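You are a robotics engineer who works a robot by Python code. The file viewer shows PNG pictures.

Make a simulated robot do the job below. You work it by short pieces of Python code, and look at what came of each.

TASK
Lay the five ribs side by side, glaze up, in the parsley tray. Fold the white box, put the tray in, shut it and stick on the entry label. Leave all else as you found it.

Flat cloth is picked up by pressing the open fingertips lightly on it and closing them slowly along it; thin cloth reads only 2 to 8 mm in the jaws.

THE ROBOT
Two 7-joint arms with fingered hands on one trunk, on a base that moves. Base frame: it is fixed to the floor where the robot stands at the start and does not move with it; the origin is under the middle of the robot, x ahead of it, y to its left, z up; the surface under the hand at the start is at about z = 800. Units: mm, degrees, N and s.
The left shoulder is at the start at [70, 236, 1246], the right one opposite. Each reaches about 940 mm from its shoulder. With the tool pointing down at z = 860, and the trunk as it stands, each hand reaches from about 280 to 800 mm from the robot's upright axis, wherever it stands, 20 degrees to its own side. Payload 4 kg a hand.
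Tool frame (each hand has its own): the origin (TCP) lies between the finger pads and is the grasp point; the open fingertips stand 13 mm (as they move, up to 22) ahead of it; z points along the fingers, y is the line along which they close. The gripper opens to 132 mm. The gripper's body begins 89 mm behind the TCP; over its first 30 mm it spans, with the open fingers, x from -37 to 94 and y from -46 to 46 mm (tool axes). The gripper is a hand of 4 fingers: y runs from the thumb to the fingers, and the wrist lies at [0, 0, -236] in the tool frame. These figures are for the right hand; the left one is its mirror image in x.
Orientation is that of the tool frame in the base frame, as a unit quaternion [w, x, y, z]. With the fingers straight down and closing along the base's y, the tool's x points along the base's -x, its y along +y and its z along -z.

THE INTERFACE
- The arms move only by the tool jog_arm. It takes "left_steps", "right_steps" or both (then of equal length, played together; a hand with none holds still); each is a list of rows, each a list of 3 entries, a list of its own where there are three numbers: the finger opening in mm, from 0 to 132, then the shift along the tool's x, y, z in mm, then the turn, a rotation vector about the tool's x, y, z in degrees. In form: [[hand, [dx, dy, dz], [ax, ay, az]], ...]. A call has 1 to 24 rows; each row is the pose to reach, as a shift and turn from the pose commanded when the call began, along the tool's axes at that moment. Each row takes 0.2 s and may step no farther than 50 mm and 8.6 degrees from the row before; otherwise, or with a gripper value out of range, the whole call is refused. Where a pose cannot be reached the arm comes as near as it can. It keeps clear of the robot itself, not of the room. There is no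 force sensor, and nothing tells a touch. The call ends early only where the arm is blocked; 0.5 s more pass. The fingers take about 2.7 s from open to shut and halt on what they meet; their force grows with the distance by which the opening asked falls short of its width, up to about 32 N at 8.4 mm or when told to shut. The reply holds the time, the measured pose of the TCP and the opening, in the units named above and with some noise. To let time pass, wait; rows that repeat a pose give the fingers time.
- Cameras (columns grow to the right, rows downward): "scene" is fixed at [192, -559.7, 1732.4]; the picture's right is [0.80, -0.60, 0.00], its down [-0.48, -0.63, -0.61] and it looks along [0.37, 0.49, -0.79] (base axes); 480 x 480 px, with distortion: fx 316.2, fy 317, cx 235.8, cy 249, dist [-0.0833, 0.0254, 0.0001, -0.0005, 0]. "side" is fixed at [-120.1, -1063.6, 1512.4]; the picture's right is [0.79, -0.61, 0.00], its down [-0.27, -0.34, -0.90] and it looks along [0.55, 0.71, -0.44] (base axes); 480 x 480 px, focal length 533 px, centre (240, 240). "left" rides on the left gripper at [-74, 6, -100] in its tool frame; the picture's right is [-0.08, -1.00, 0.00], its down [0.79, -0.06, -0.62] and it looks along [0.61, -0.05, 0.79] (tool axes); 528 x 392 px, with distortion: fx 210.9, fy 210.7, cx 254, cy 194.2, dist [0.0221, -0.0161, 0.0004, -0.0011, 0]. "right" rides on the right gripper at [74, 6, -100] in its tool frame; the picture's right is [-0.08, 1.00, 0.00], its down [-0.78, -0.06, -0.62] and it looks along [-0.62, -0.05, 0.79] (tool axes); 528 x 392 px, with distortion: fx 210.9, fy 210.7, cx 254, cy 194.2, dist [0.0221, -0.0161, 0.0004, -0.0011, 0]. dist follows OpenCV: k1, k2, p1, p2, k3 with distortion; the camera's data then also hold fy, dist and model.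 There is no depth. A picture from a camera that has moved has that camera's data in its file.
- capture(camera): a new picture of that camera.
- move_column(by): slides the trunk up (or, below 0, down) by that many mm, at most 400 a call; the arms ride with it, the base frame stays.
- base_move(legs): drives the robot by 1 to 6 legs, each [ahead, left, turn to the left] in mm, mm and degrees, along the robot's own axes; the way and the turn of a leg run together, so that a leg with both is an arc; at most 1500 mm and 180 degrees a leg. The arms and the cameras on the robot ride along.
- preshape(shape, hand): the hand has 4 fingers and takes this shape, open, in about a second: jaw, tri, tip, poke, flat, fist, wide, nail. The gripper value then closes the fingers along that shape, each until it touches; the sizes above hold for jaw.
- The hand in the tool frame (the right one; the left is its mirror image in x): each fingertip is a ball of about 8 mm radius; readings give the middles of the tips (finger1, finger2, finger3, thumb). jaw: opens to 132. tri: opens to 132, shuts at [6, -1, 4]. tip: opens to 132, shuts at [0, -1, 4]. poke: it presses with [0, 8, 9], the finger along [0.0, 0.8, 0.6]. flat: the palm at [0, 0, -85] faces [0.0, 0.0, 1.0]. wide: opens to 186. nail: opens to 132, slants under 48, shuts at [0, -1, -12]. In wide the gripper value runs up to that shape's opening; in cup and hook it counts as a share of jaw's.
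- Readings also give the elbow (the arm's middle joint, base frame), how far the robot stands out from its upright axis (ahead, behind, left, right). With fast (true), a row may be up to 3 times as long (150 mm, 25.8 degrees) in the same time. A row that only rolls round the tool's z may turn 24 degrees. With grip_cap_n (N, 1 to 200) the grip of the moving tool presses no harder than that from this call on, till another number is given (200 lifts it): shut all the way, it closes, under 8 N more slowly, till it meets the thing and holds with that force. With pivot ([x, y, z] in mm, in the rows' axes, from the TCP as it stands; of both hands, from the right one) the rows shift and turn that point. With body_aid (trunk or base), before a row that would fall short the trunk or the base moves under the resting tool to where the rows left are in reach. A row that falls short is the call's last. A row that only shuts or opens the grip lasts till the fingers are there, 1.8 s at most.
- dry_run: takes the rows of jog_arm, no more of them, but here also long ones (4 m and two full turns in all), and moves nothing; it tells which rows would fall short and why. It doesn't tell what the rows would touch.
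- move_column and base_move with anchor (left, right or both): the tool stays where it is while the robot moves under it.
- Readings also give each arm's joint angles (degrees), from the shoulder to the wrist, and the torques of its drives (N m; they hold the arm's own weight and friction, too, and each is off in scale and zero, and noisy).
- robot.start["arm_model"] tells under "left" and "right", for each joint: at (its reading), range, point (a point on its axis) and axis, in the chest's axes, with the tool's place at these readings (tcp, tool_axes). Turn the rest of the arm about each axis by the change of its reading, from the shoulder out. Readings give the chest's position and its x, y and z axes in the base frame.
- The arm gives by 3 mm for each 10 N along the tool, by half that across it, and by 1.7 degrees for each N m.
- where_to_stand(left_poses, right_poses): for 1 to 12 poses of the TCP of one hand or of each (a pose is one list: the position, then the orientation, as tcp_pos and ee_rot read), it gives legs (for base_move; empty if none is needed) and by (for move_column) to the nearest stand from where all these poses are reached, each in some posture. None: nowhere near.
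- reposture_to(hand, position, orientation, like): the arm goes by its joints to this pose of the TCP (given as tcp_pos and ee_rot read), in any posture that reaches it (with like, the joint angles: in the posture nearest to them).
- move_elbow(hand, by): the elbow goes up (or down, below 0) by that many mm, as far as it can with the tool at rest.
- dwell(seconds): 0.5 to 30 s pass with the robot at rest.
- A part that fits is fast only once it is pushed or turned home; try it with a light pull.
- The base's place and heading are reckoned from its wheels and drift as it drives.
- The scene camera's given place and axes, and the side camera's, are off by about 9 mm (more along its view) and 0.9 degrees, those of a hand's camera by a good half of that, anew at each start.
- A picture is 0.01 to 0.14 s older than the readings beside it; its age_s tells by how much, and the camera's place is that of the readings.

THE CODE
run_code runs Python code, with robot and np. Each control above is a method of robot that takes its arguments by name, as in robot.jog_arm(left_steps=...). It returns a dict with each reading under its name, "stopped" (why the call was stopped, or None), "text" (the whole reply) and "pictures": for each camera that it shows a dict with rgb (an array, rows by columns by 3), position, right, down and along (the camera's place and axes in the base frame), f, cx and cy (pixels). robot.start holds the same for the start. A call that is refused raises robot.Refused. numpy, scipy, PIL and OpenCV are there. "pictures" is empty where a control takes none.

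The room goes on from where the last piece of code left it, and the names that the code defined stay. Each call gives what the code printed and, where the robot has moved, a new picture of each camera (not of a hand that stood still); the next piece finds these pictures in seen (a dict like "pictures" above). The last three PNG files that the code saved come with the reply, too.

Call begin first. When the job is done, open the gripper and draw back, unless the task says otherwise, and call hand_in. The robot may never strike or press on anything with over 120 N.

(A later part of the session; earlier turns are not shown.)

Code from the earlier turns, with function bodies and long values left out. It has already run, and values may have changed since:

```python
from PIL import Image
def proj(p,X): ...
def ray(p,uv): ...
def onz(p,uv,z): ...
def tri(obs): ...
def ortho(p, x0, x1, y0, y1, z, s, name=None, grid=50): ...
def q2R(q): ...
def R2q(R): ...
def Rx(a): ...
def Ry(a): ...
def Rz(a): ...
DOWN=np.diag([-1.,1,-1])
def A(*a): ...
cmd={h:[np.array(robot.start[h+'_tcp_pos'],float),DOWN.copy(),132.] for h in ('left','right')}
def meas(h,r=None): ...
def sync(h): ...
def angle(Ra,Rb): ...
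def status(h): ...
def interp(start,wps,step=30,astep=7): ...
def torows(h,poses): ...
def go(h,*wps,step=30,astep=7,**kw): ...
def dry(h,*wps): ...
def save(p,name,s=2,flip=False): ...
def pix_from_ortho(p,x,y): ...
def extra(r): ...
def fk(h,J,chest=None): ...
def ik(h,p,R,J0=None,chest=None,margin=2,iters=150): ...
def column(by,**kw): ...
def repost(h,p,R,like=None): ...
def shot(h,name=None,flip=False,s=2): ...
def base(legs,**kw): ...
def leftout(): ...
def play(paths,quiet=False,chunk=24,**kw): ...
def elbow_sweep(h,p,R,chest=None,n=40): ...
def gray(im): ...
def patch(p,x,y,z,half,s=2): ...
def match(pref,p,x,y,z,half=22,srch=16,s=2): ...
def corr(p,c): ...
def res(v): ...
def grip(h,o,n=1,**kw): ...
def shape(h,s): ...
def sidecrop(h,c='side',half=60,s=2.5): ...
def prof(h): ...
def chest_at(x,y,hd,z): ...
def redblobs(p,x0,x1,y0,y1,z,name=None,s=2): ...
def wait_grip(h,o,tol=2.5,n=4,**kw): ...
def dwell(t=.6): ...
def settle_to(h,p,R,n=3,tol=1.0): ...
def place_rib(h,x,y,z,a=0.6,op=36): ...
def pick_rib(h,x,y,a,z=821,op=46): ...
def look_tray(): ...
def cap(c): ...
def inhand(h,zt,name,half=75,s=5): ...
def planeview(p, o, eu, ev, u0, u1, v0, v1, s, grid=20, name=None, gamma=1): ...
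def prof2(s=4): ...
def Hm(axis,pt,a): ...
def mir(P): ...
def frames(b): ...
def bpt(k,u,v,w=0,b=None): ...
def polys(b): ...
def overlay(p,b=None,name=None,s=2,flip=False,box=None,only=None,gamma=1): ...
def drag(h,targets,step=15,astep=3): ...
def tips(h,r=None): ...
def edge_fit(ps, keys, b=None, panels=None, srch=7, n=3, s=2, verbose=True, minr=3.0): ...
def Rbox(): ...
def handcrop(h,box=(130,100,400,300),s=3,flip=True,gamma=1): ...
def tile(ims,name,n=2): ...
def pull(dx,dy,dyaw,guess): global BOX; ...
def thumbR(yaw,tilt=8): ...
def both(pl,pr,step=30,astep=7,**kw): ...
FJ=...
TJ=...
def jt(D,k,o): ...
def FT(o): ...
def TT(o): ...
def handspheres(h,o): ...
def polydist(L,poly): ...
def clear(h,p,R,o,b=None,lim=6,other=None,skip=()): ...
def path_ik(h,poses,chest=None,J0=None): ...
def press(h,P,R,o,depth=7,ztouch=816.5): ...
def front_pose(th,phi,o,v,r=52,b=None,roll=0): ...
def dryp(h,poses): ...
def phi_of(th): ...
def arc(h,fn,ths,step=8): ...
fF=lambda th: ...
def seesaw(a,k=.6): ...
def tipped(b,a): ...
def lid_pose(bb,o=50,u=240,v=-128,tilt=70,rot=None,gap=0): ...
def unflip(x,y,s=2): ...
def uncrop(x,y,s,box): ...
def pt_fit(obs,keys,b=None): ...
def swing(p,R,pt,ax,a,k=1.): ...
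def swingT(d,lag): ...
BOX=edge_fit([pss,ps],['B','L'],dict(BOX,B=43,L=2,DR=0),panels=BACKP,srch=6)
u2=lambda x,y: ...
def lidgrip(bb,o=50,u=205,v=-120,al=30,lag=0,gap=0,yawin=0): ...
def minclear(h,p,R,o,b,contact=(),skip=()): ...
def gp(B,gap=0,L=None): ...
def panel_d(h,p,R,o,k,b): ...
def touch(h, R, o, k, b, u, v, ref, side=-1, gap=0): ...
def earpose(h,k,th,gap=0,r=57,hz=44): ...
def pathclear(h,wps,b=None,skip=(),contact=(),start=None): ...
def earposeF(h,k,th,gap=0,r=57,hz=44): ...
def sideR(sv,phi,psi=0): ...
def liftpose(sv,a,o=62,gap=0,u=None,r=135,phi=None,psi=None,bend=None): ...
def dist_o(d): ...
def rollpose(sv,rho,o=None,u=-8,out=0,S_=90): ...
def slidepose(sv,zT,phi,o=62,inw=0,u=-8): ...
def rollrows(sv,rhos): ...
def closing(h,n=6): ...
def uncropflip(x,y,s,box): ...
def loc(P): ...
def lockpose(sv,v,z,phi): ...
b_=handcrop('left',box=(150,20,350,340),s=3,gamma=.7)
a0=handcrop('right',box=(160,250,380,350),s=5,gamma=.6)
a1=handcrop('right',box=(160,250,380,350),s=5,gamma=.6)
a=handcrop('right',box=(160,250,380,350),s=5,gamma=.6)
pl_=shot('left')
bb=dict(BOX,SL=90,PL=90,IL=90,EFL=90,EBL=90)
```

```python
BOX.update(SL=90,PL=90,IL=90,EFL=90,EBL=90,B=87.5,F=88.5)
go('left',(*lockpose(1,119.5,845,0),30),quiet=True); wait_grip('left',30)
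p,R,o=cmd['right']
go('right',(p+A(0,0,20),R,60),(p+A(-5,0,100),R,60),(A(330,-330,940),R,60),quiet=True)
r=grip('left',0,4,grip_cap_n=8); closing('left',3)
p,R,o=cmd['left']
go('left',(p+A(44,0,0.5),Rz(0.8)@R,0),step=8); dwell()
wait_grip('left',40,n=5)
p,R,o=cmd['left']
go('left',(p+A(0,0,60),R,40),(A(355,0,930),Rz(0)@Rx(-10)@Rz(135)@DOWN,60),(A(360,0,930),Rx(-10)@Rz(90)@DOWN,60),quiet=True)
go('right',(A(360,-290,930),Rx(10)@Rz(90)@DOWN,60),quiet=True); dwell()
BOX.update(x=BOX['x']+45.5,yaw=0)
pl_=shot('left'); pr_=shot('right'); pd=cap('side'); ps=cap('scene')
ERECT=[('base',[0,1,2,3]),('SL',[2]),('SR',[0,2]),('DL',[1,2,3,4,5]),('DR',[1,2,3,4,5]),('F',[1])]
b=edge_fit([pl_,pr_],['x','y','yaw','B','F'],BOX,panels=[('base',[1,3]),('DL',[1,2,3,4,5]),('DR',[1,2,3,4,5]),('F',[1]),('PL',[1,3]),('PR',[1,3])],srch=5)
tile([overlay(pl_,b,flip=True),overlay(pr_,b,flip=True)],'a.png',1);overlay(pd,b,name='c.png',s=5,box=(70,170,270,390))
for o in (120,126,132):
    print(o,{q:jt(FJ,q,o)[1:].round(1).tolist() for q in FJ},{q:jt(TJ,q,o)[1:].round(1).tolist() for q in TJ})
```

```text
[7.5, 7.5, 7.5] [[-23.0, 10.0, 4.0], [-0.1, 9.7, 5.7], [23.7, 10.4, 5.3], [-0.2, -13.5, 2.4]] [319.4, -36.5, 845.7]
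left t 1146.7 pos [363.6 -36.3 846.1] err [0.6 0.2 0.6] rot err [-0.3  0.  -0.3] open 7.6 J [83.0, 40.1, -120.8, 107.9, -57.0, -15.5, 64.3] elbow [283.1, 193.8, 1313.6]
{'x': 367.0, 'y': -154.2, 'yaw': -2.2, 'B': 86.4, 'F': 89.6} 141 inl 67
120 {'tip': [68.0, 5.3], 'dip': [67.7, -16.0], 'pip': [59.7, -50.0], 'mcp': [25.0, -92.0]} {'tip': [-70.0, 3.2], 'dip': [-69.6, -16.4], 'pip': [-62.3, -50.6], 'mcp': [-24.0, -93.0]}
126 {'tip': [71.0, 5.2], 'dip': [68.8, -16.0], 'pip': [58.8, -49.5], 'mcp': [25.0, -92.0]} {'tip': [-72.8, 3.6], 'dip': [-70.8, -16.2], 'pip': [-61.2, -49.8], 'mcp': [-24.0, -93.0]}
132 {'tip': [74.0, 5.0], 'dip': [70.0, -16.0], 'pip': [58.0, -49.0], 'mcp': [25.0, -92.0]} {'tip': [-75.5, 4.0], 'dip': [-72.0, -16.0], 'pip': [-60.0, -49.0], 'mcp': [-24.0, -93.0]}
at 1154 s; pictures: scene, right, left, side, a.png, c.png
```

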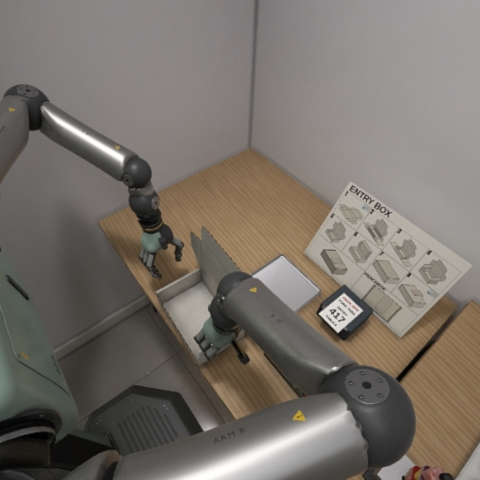

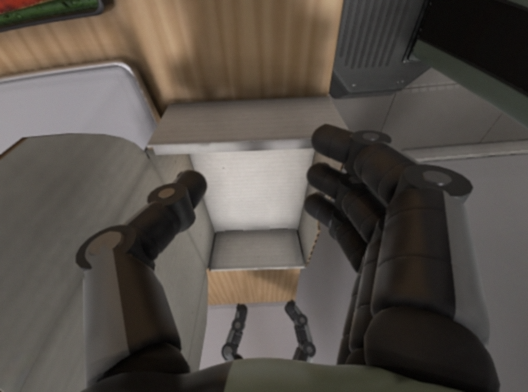

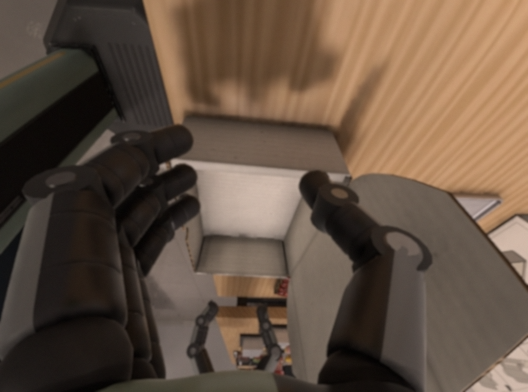

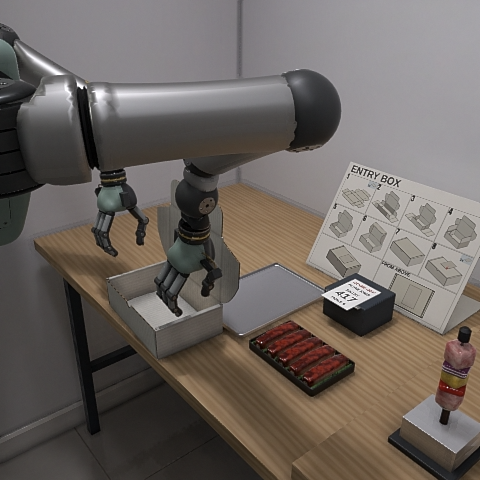

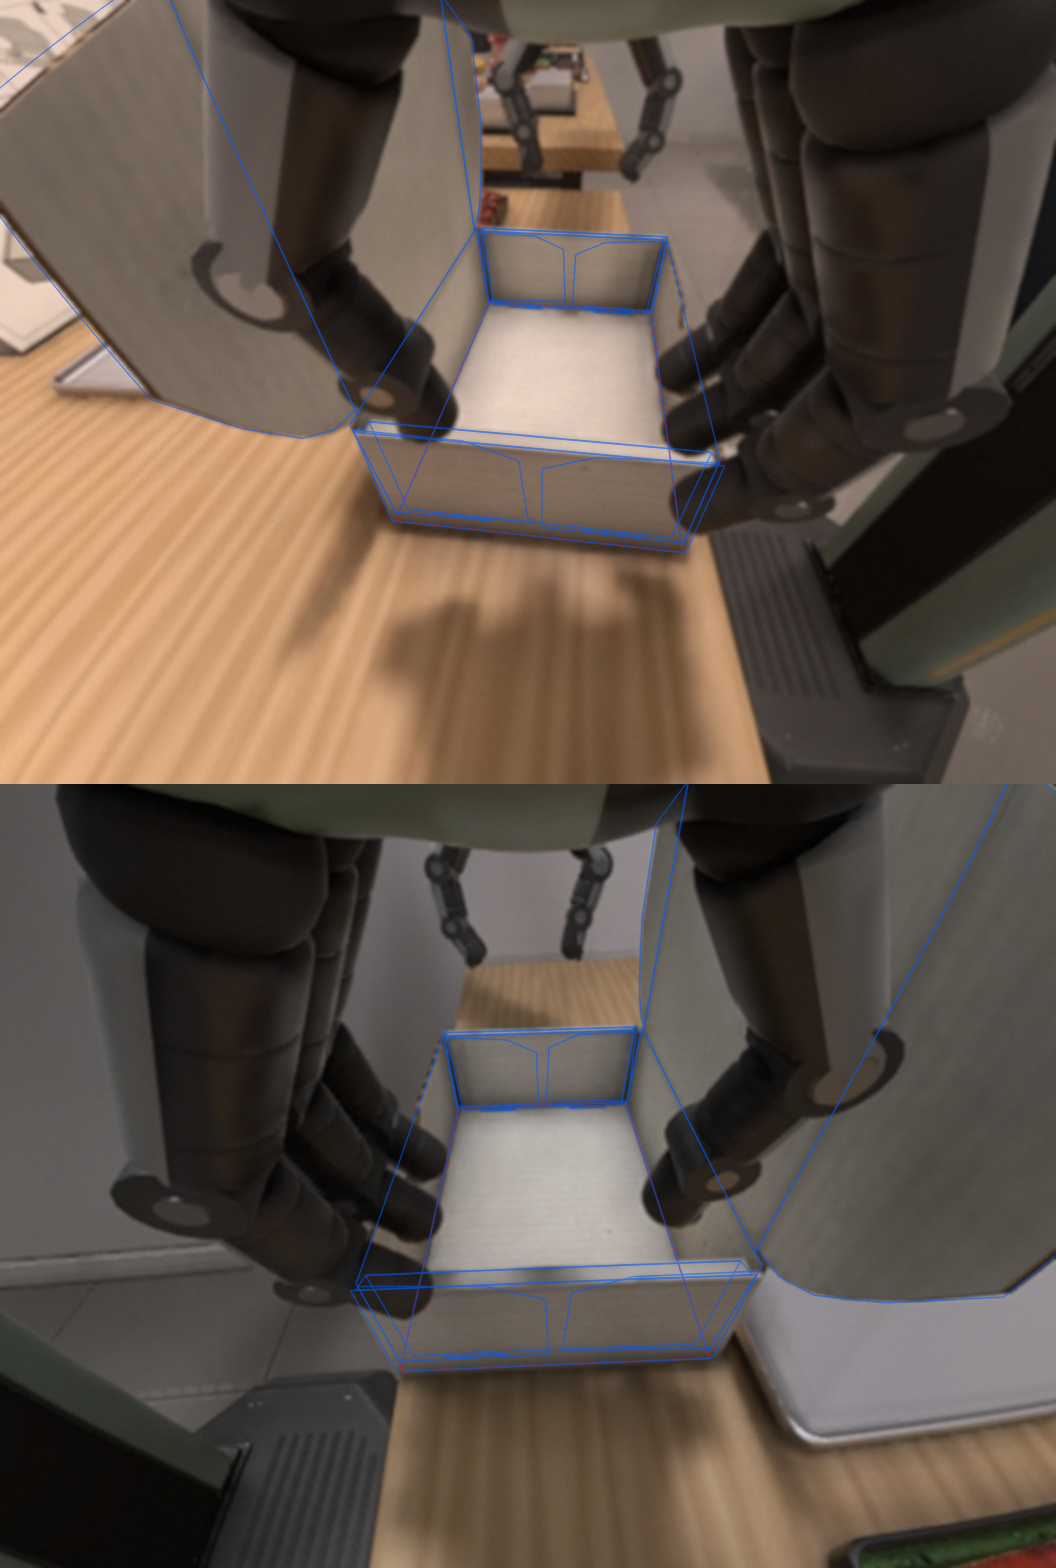

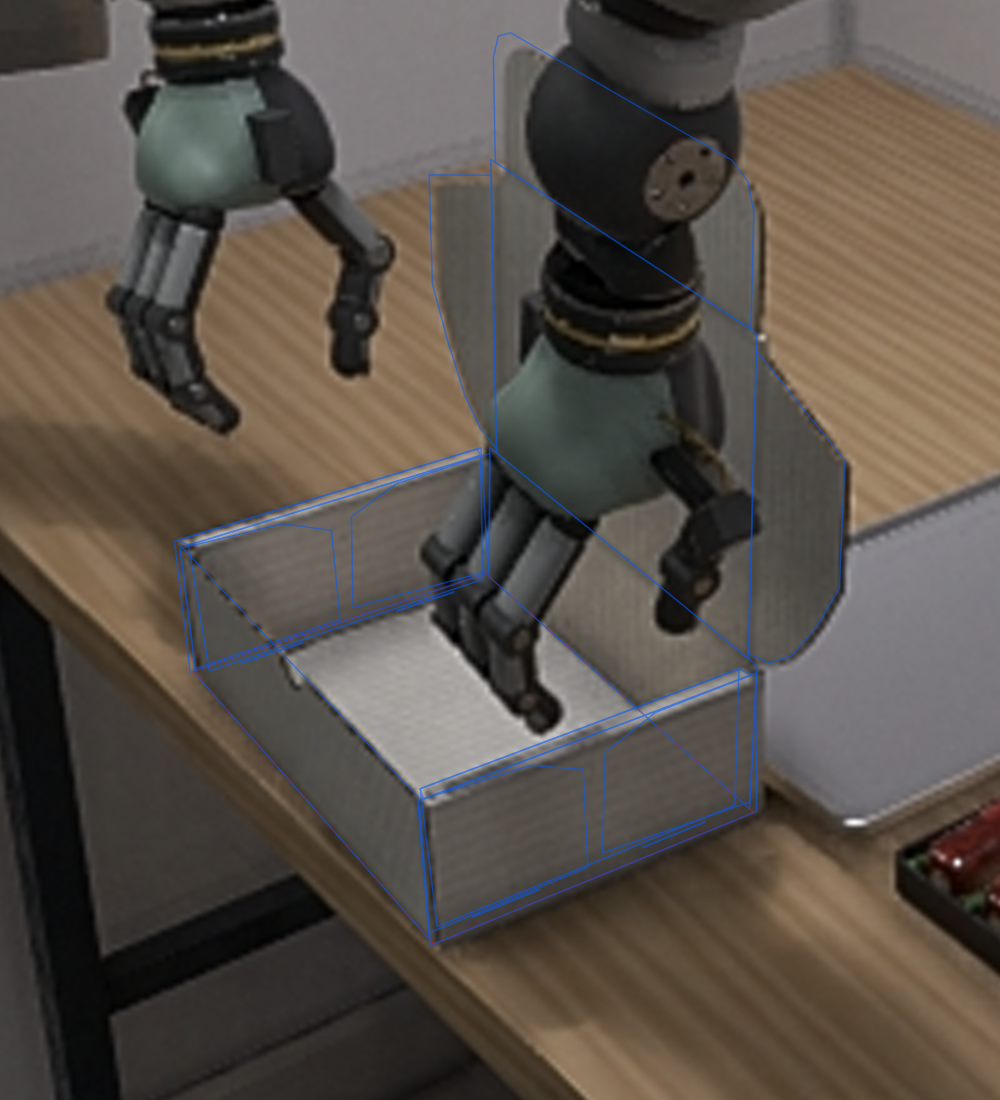

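```python
BOX.update(b)
go('left',(A(350,60,950),Rx(-10)@Rz(90)@DOWN,60),quiet=True)
RT=Rbox()@Rz(90)@DOWN; PT=bpt('base',-1,0); PT[2]=832
w=[(PT+A(-5,-60,100),RT,60),(PT+A(0,0,80),RT,100),(PT,RT,100)]
print(pathclear('right',w))
go('right',*w[:2],quiet=True); go('right',w[2],step=15); settle_to('right',PT,RT)
ims=[]
for o in (114,120,124,128):
    r=wait_grip('right',o,tol=1,n=3); r=dwell(); print(o,r['right_opening'],r['right_fingertips'],r['right_tcp_pos'])
    pr_=shot('right'); ims.append(overlay(pr_,flip=True,s=1.5,gamma=.7))
tile(ims,'a.png',2)
```

```text
((8.3, 'F', 'f1dist'), 22, 23, 'ik', np.float64(0.001), 'elbow y', -392)
right t 1159.0 pos [ 364.  -151.8  829.4] err [-2.   2.4 -2.6] rot err [ 0.  0. -0.] open 99.7 J [80.2, -9.8, -120.2, 77.3, -60.1, -3.6, 1.1] elbow [337.9, -398.0, 1288.7]
114 112.5 [[22.6, 64.1, 5.8], [0.2, 63.8, 6.3], [-23.3, 64.0, 5.1], [0.0, -67.7, 4.8]] [366.9, -154.3, 831.3]
120 119.9 [[22.6, 68.6, 5.6], [0.3, 68.1, 6.1], [-22.9, 68.2, 5.0], [-0.4, -70.5, 3.6]] [367.0, -154.3, 831.3]
124 121.9 [[22.8, 68.5, 5.1], [-0.8, 69.0, 5.5], [-23.6, 69.2, 4.9], [-0.4, -70.5, 3.6]] [367.0, -154.3, 831.3]
128 125.4 [[23.1, 70.8, 5.5], [0.7, 71.1, 5.4], [-22.7, 70.8, 5.5], [0.1, -70.9, 3.2]] [366.9, -154.3, 831.4]
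at 1170 s; pictures: scene, right, left, side, a.png
```

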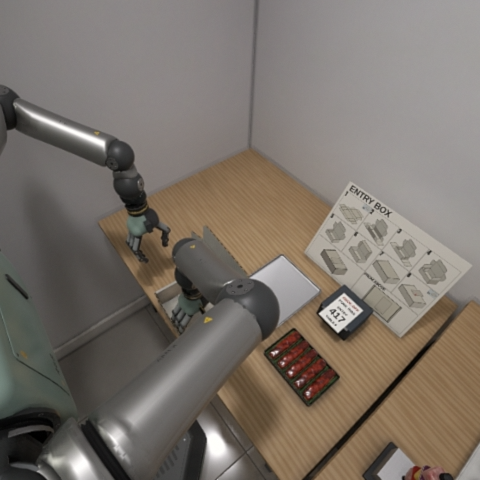

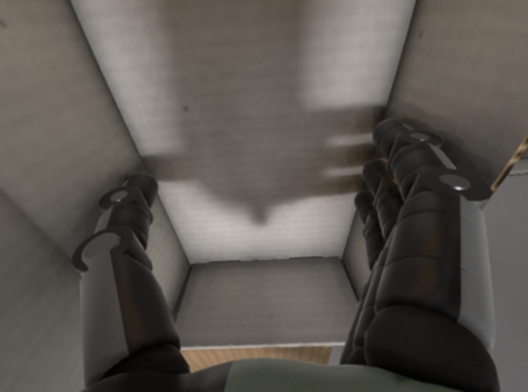

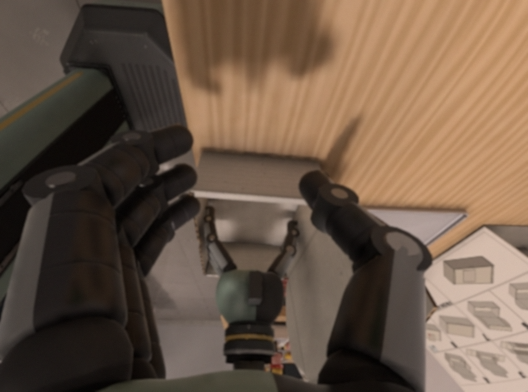

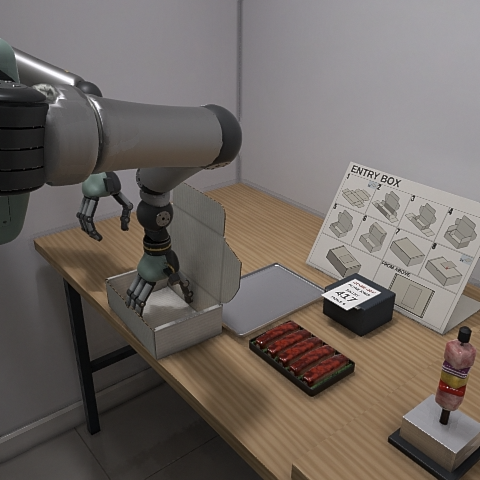

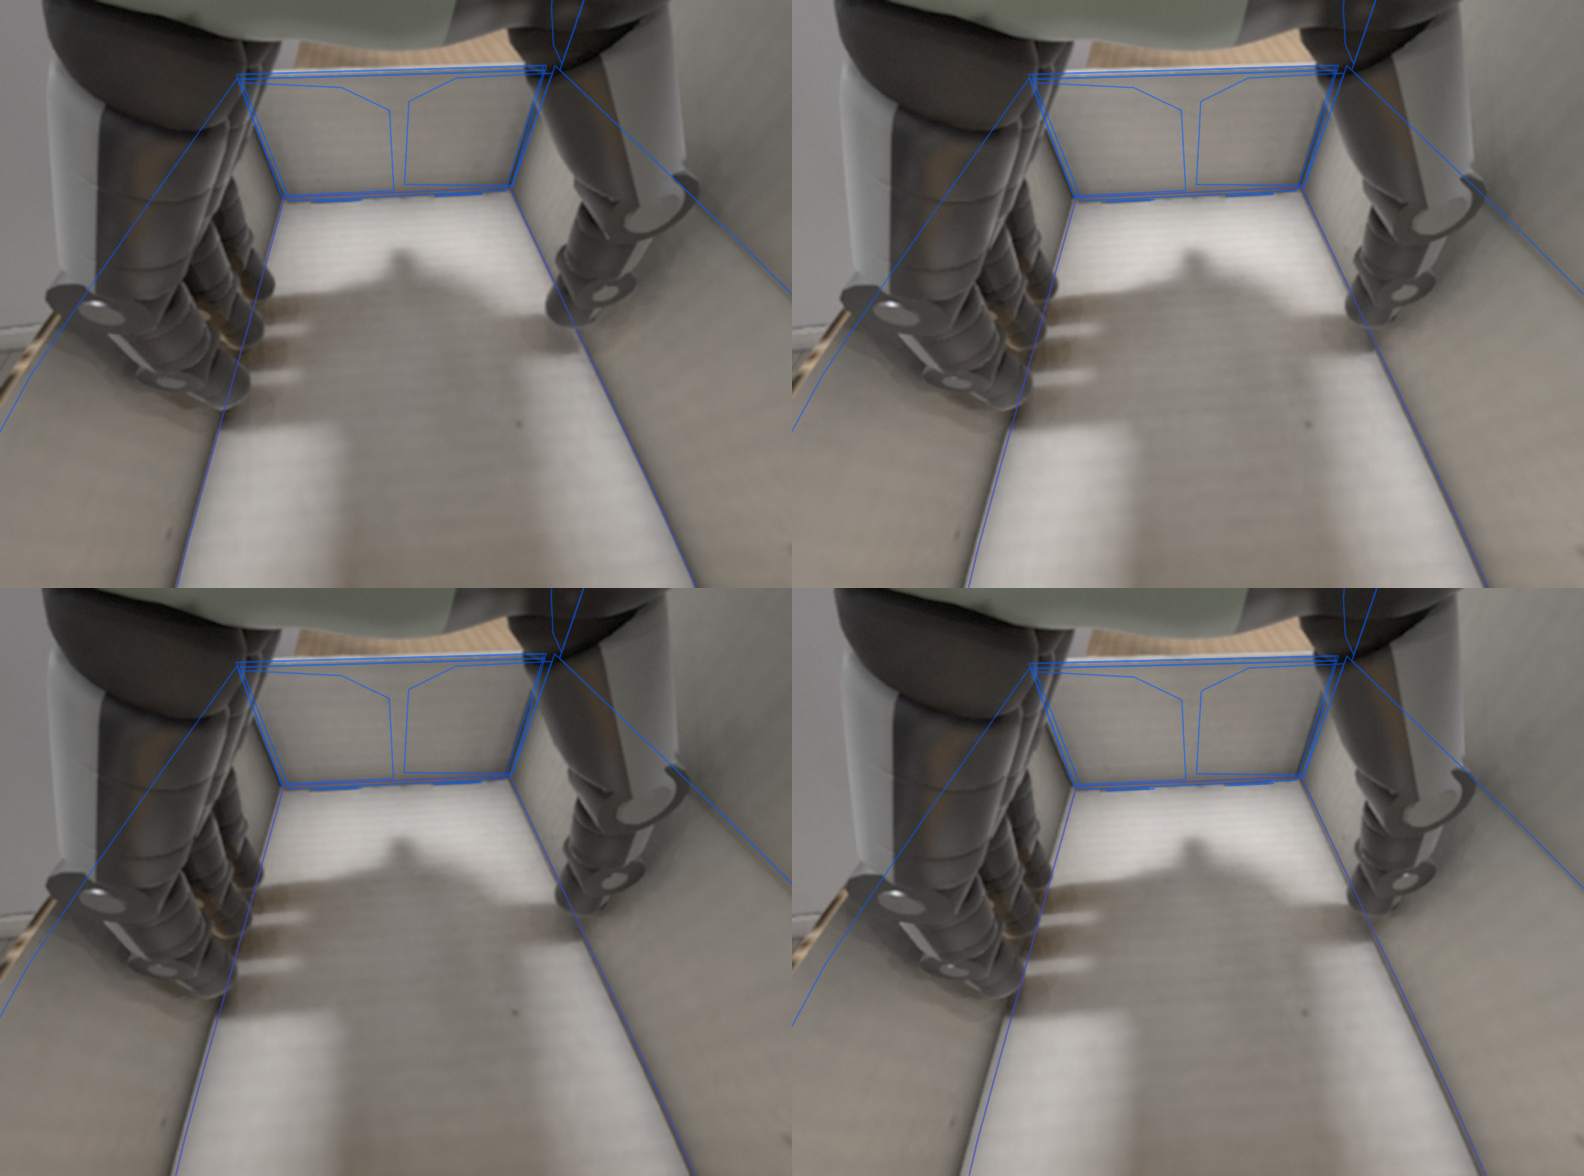

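```python
r=dwell(1.5); print(r['right_opening'],r['right_fingertips'])
r=wait_grip('right',132,tol=1,n=3); r=dwell(1.0); print(132,r['right_opening'],r['right_fingertips'],r['right_tcp_pos'])
pr_=shot('right'); pd=cap('side'); ims=[overlay(pr_,flip=True,s=2,gamma=.7)]
pl_=shot('left'); ims.append(overlay(pl_,flip=True,s=4,box=(130,100,394,296),gamma=.7))
tile(ims,'a.png',1); overlay(pd,name='c.png',s=5,box=(70,170,270,390))
```

```text
127.0 [[23.1, 72.9, 5.0], [0.5, 71.8, 4.9], [-22.9, 72.0, 5.3], [0.1, -70.9, 3.2]]
132 129.4 [[23.8, 72.6, 5.2], [0.1, 73.2, 4.9], [-23.0, 73.8, 6.4], [-0.4, -70.4, 5.1]] [366.4, -154.6, 832.4]
at 1173 s; pictures: scene, right, side, a.png, c.png
```

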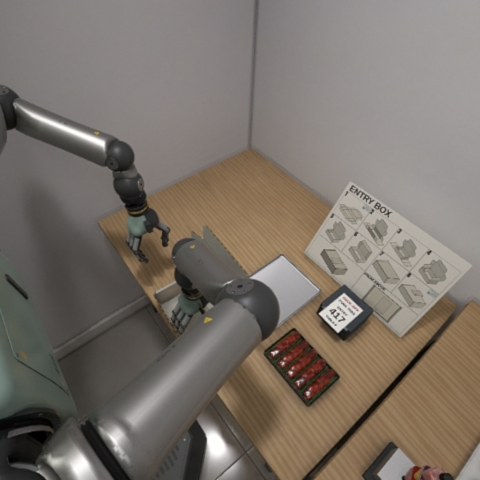

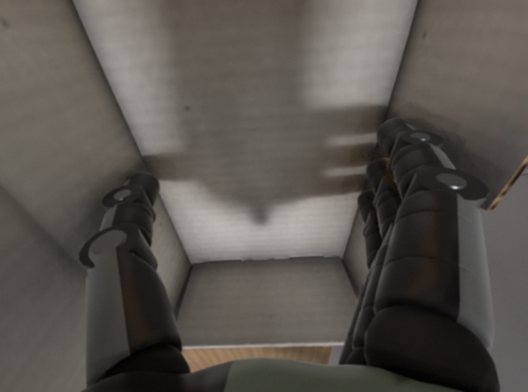

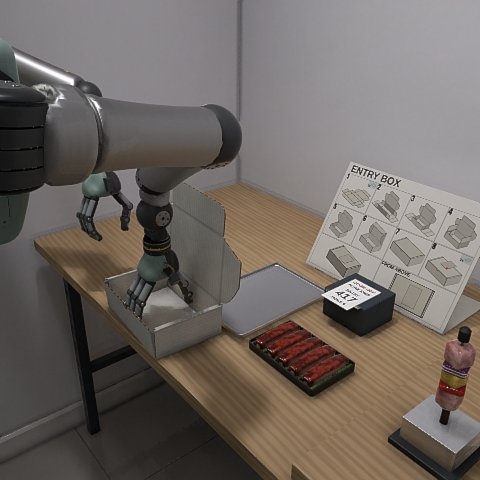

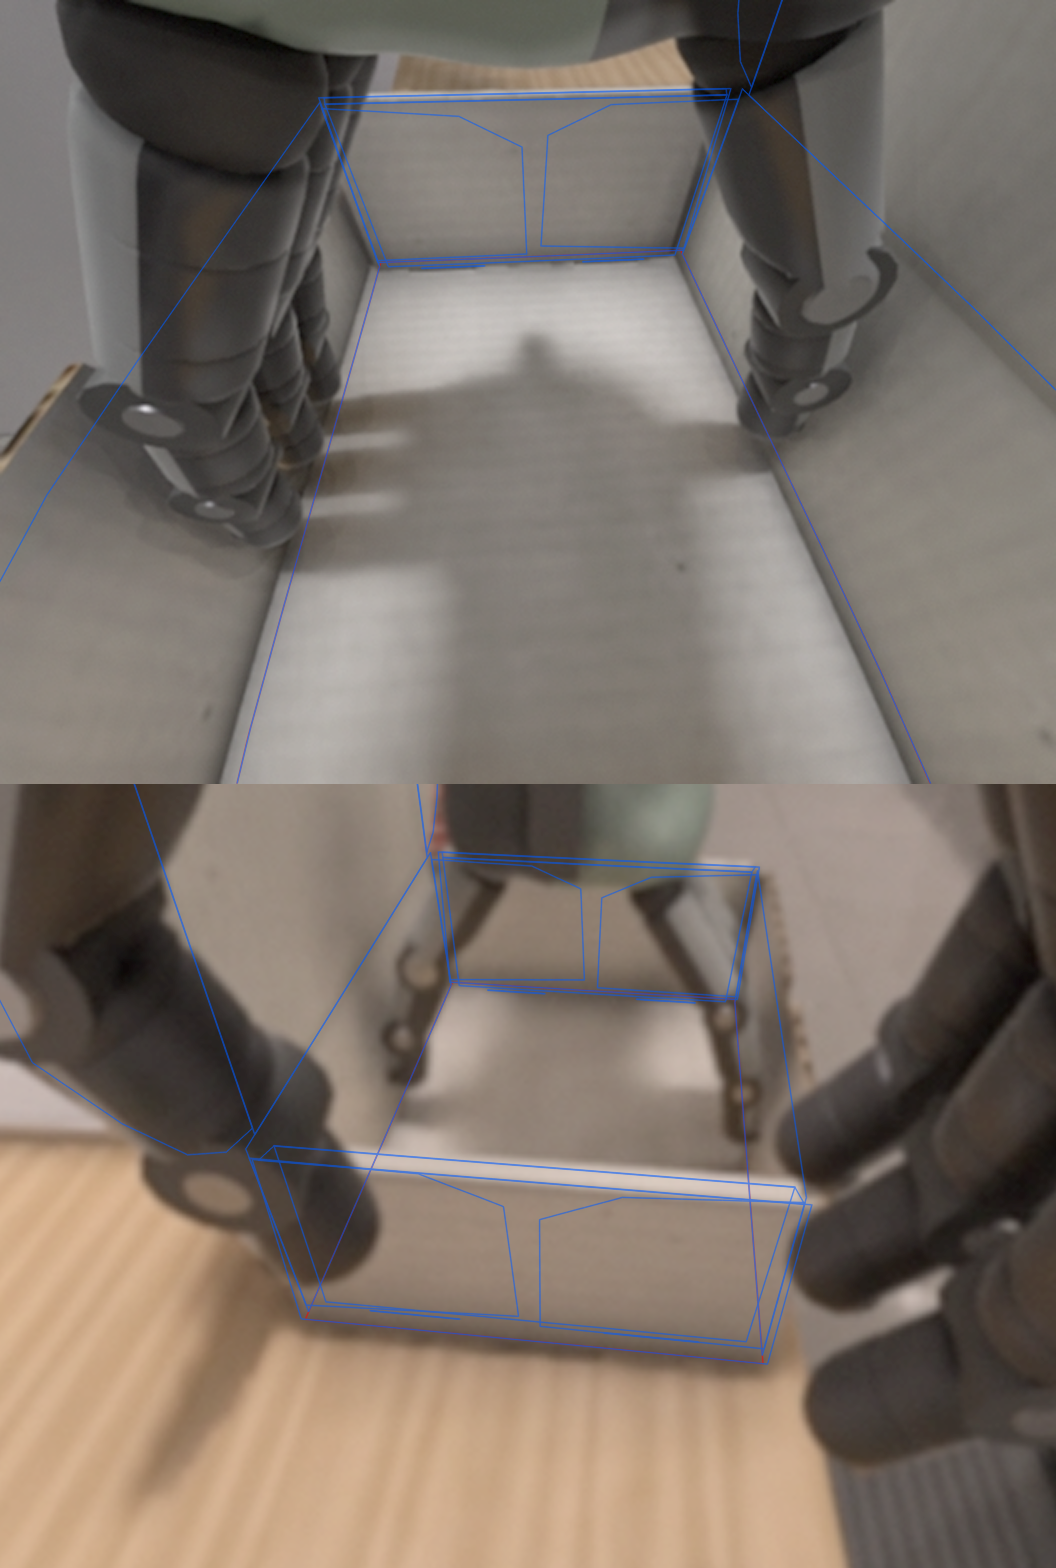

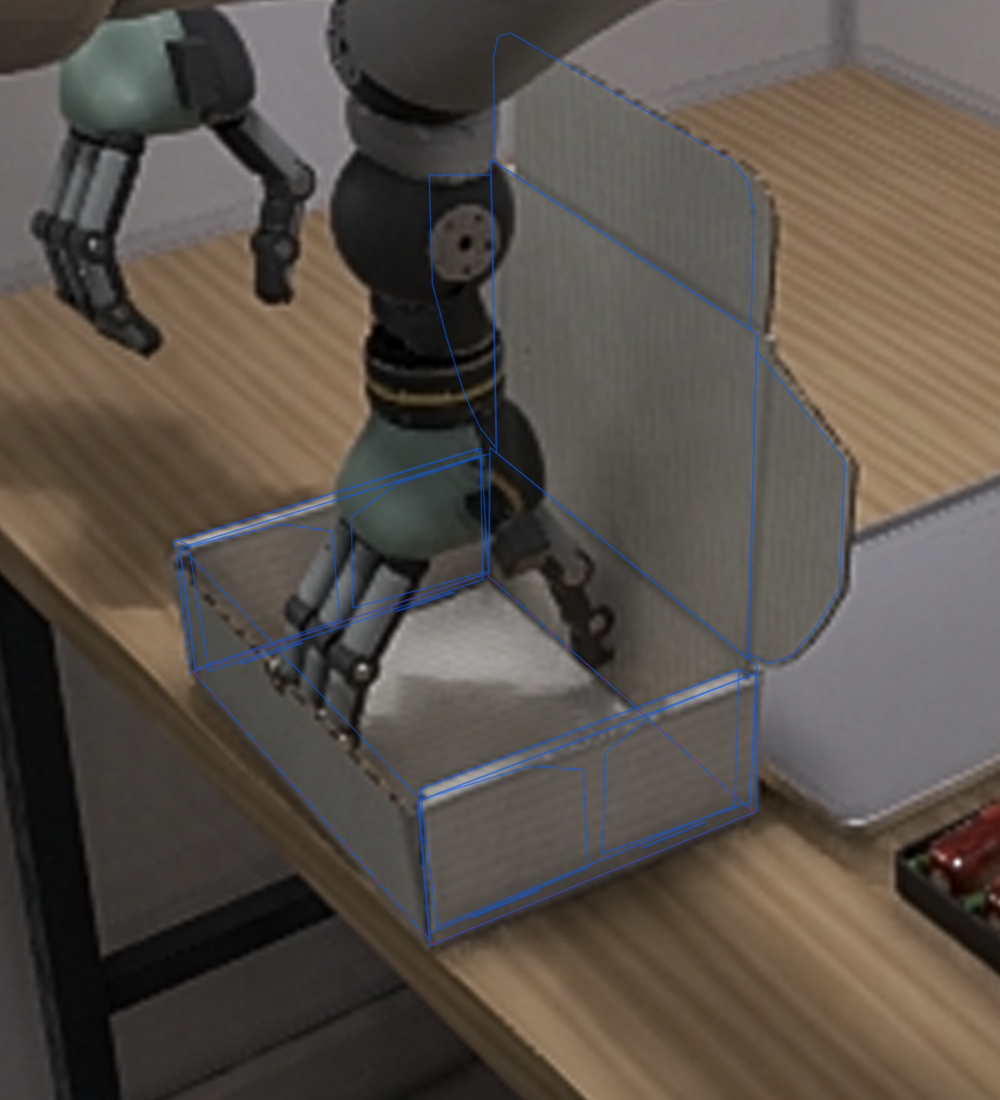

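```python
TPOS=cmd['right'][0].copy(); print(TPOS, meas('right')[0])
wait_grip('right',100,n=4); dwell()
pr_=shot('right')
b=edge_fit([pr_],['x','yaw'],dict(BOX,x=BOX['x']-2.5),panels=[('base',[1,3])],srch=5)
im0=overlay(pr_,b,flip=True,gamma=.7)
go('right',(TPOS+A(0,0,75),RT,100),step=15,quiet=True)
go('right',(A(358,-290,930),Rx(10)@Rz(90)@DOWN,100),quiet=True); dwell()
pl_=shot('left'); pr_=shot('right'); pd=cap('side')
b=edge_fit([pl_,pr_],['x','y','yaw','B','F'],dict(b,F=88),panels=[('base',[1,3]),('DL',[1,2,3,4,5]),('DR',[1,2,3,4,5]),('F',[1]),('PL',[1,3]),('PR',[1,3])],srch=5)
tile([im0,overlay(pr_,b,flip=True,gamma=.7)],'a.png',1); overlay(pl_,b,flip=True,s=4,box=(130,100,394,296),gamma=.7,name='b.png')
```

```text
[ 366.6001646  -155.46133366  832.08      ] [ 366.4 -154.6  832.4]
{'x': 364.5, 'yaw': -2.1} 23 inl 17
{'x': 365.6, 'y': -154.8, 'yaw': -1.9, 'B': 84.7, 'F': 84.5} 159 inl 75
at 1179 s; pictures: scene, right, side, a.png, b.png
```

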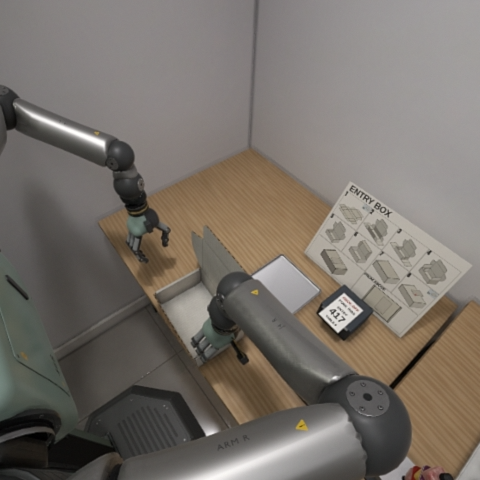

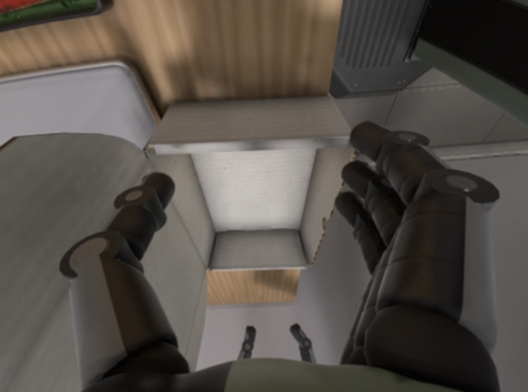

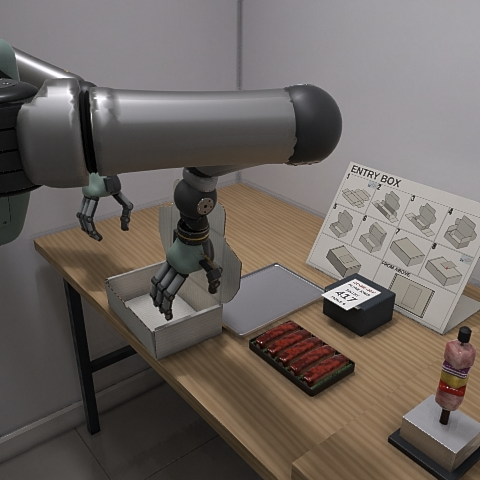

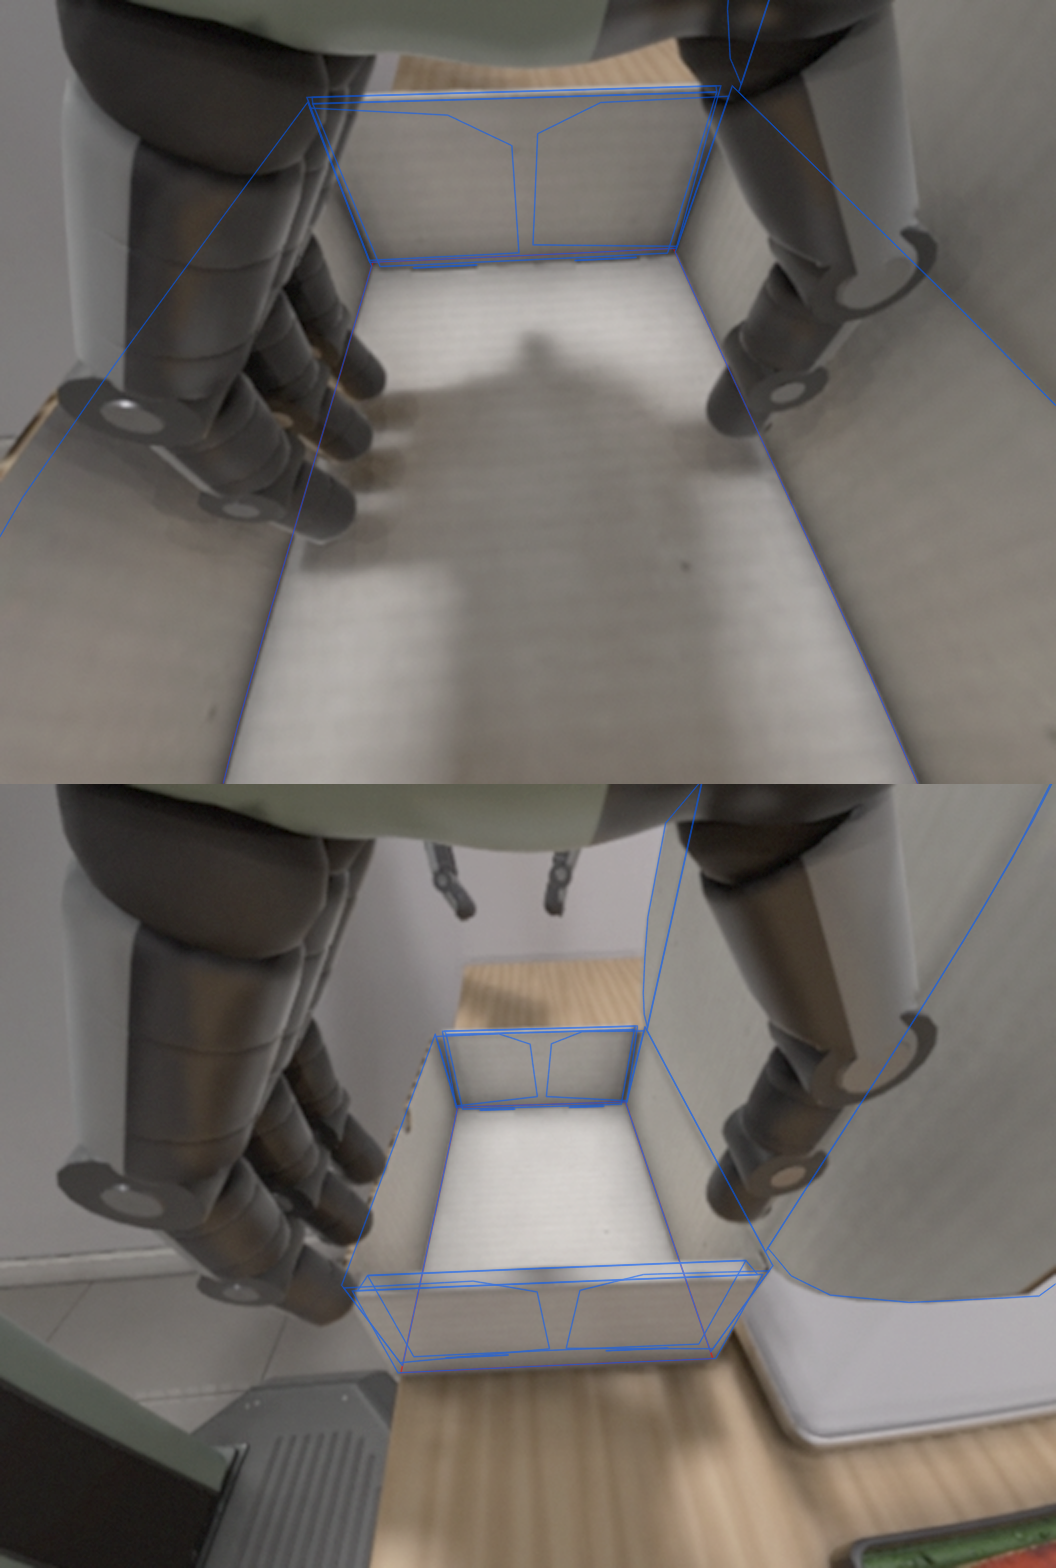

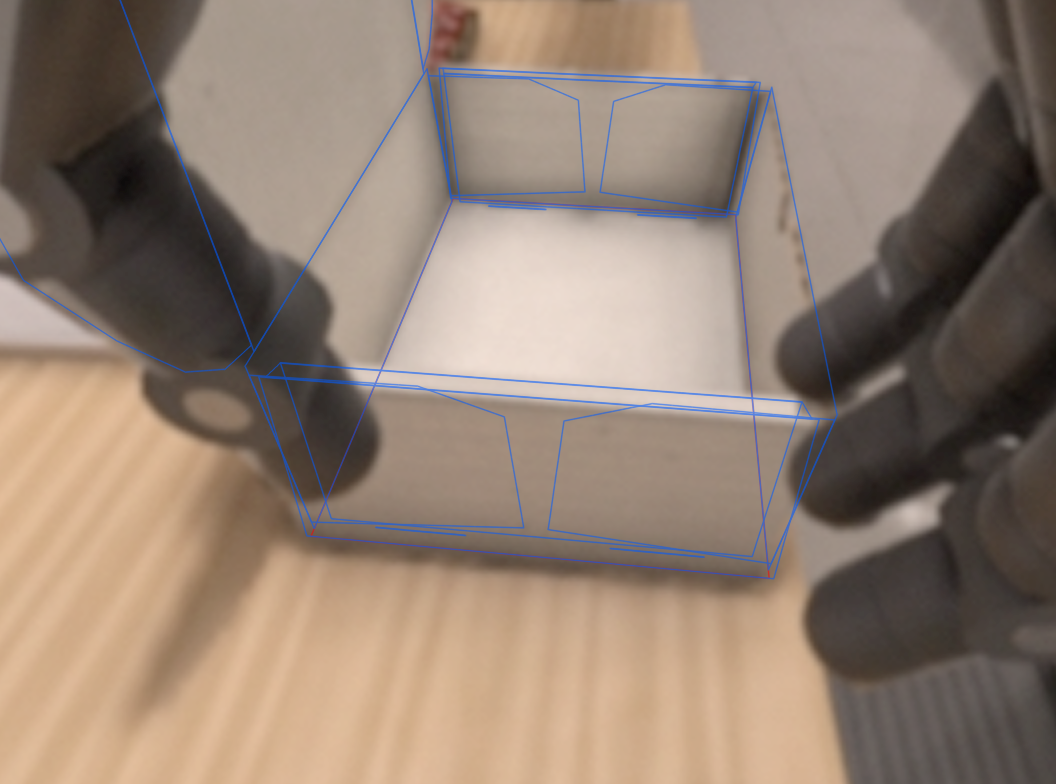

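```python
BOX.update(b); BOX.update(x=365.2,F=85)
Rt=Rz(90.7)@DOWN
w=[(A(400,-400,940),Rt,132),(A(520,-455,900),Rt,132)]
print(pathclear('right',w)); dryp('right',[x[:2] for x in w]+[(A(520,-455,820),Rt)])
go('right',*w); dwell(); settle_to('right',A(520,-455,900),Rt)
pr_=shot('right'); ortho(pr_,440,600,-570,-340,822,4,name='a.png',grid=20)
save(pr_,'b.png',2,True)
```

```text
((-7.5, 'DR', 'thdist'), 4, 26, 'ik', np.float64(0.001), 'elbow y', -606)
every row is in reach
right t 1181.4 pos [ 519.9 -453.8  900.5] err [-0.1  1.2  0.5] rot err [-0.2 -0.   0.1] open 131.7 J [90.3, 27.3, -121.0, 79.6, -59.6, 5.4, -37.0] elbow [333.3, -618.9, 1354.7]
at 1183 s; pictures: scene, right, side, a.png, b.png
```

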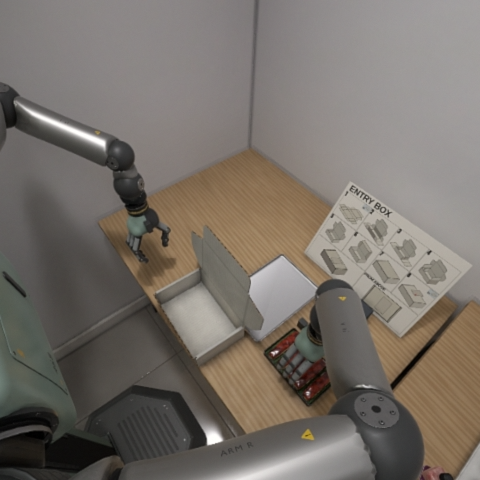

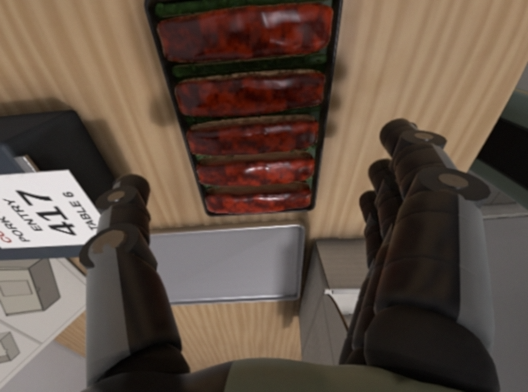

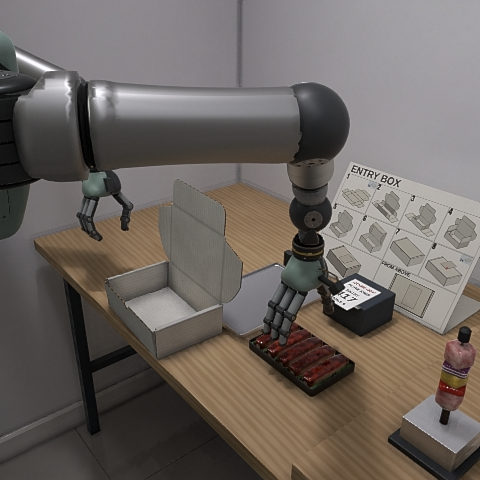

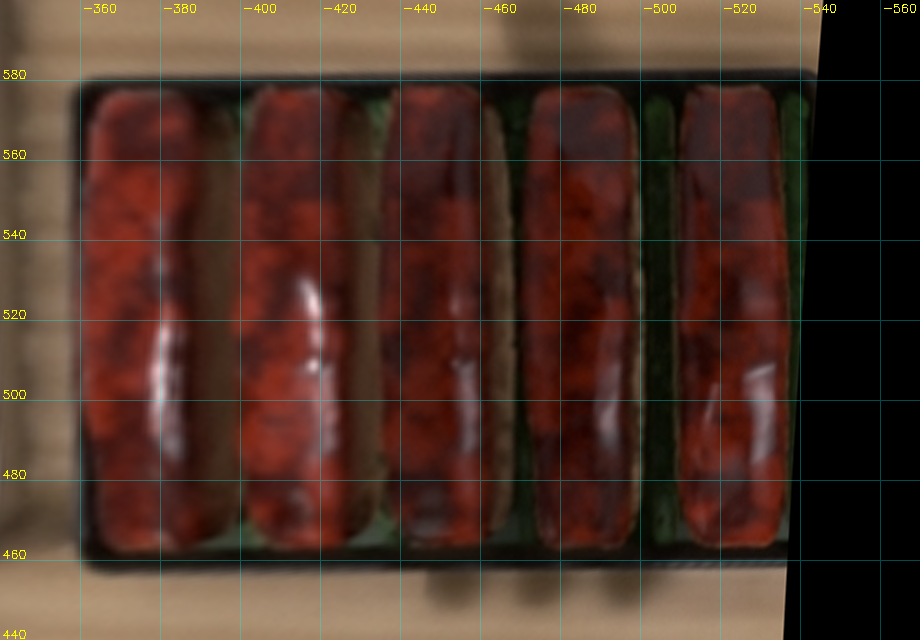

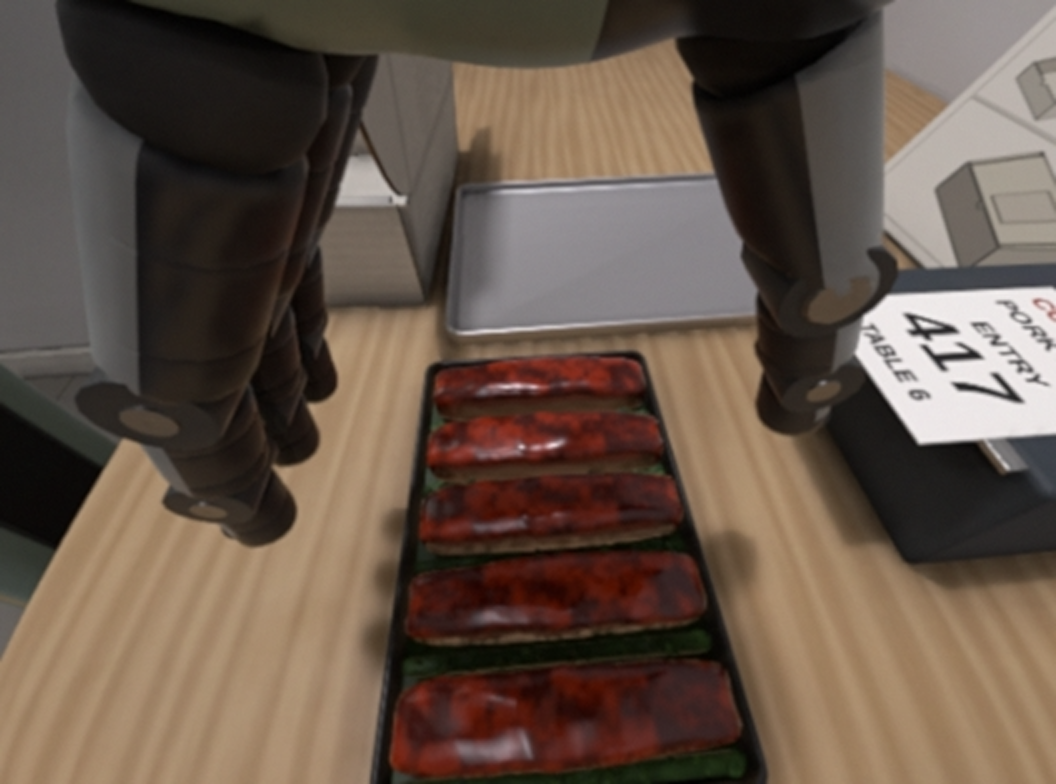

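```python
pl_=shot('left'); pd=cap('side'); ps=cap('scene')
FITP=[('base',[1,3]),('DL',[1,2,3,4,5]),('DR',[1,2,3,4,5]),('F',[1]),('PL',[1,3]),('PR',[1,3])]
b=edge_fit([pl_,pd,ps],['x','y','yaw','B','F','DR'],BOX,panels=FITP,srch=4)
overlay(pl_,BOX,flip=True,s=4,box=(130,100,394,296),gamma=.7,name='b.png'); overlay(pd,BOX,name='c.png',s=5,box=(70,170,270,390)); overlay(ps,BOX,name='a.png',s=5,box=(120,200,320,400))
def safe(h,wps,b=None,lim=2,skip=(),contact=(),**kw):
    c=pathclear(h,wps,b,skip,contact)
    if c[0][0]<lim: raise RuntimeError('path too close '+str(c))
    return go(h,*wps,**kw)
```

```text
{'x': 366.5, 'y': -155.4, 'yaw': -1.9, 'B': 83.7, 'F': 86.5, 'DR': -0.2} 307 inl 195
at 1183 s; pictures: b.png, c.png, a.png
```

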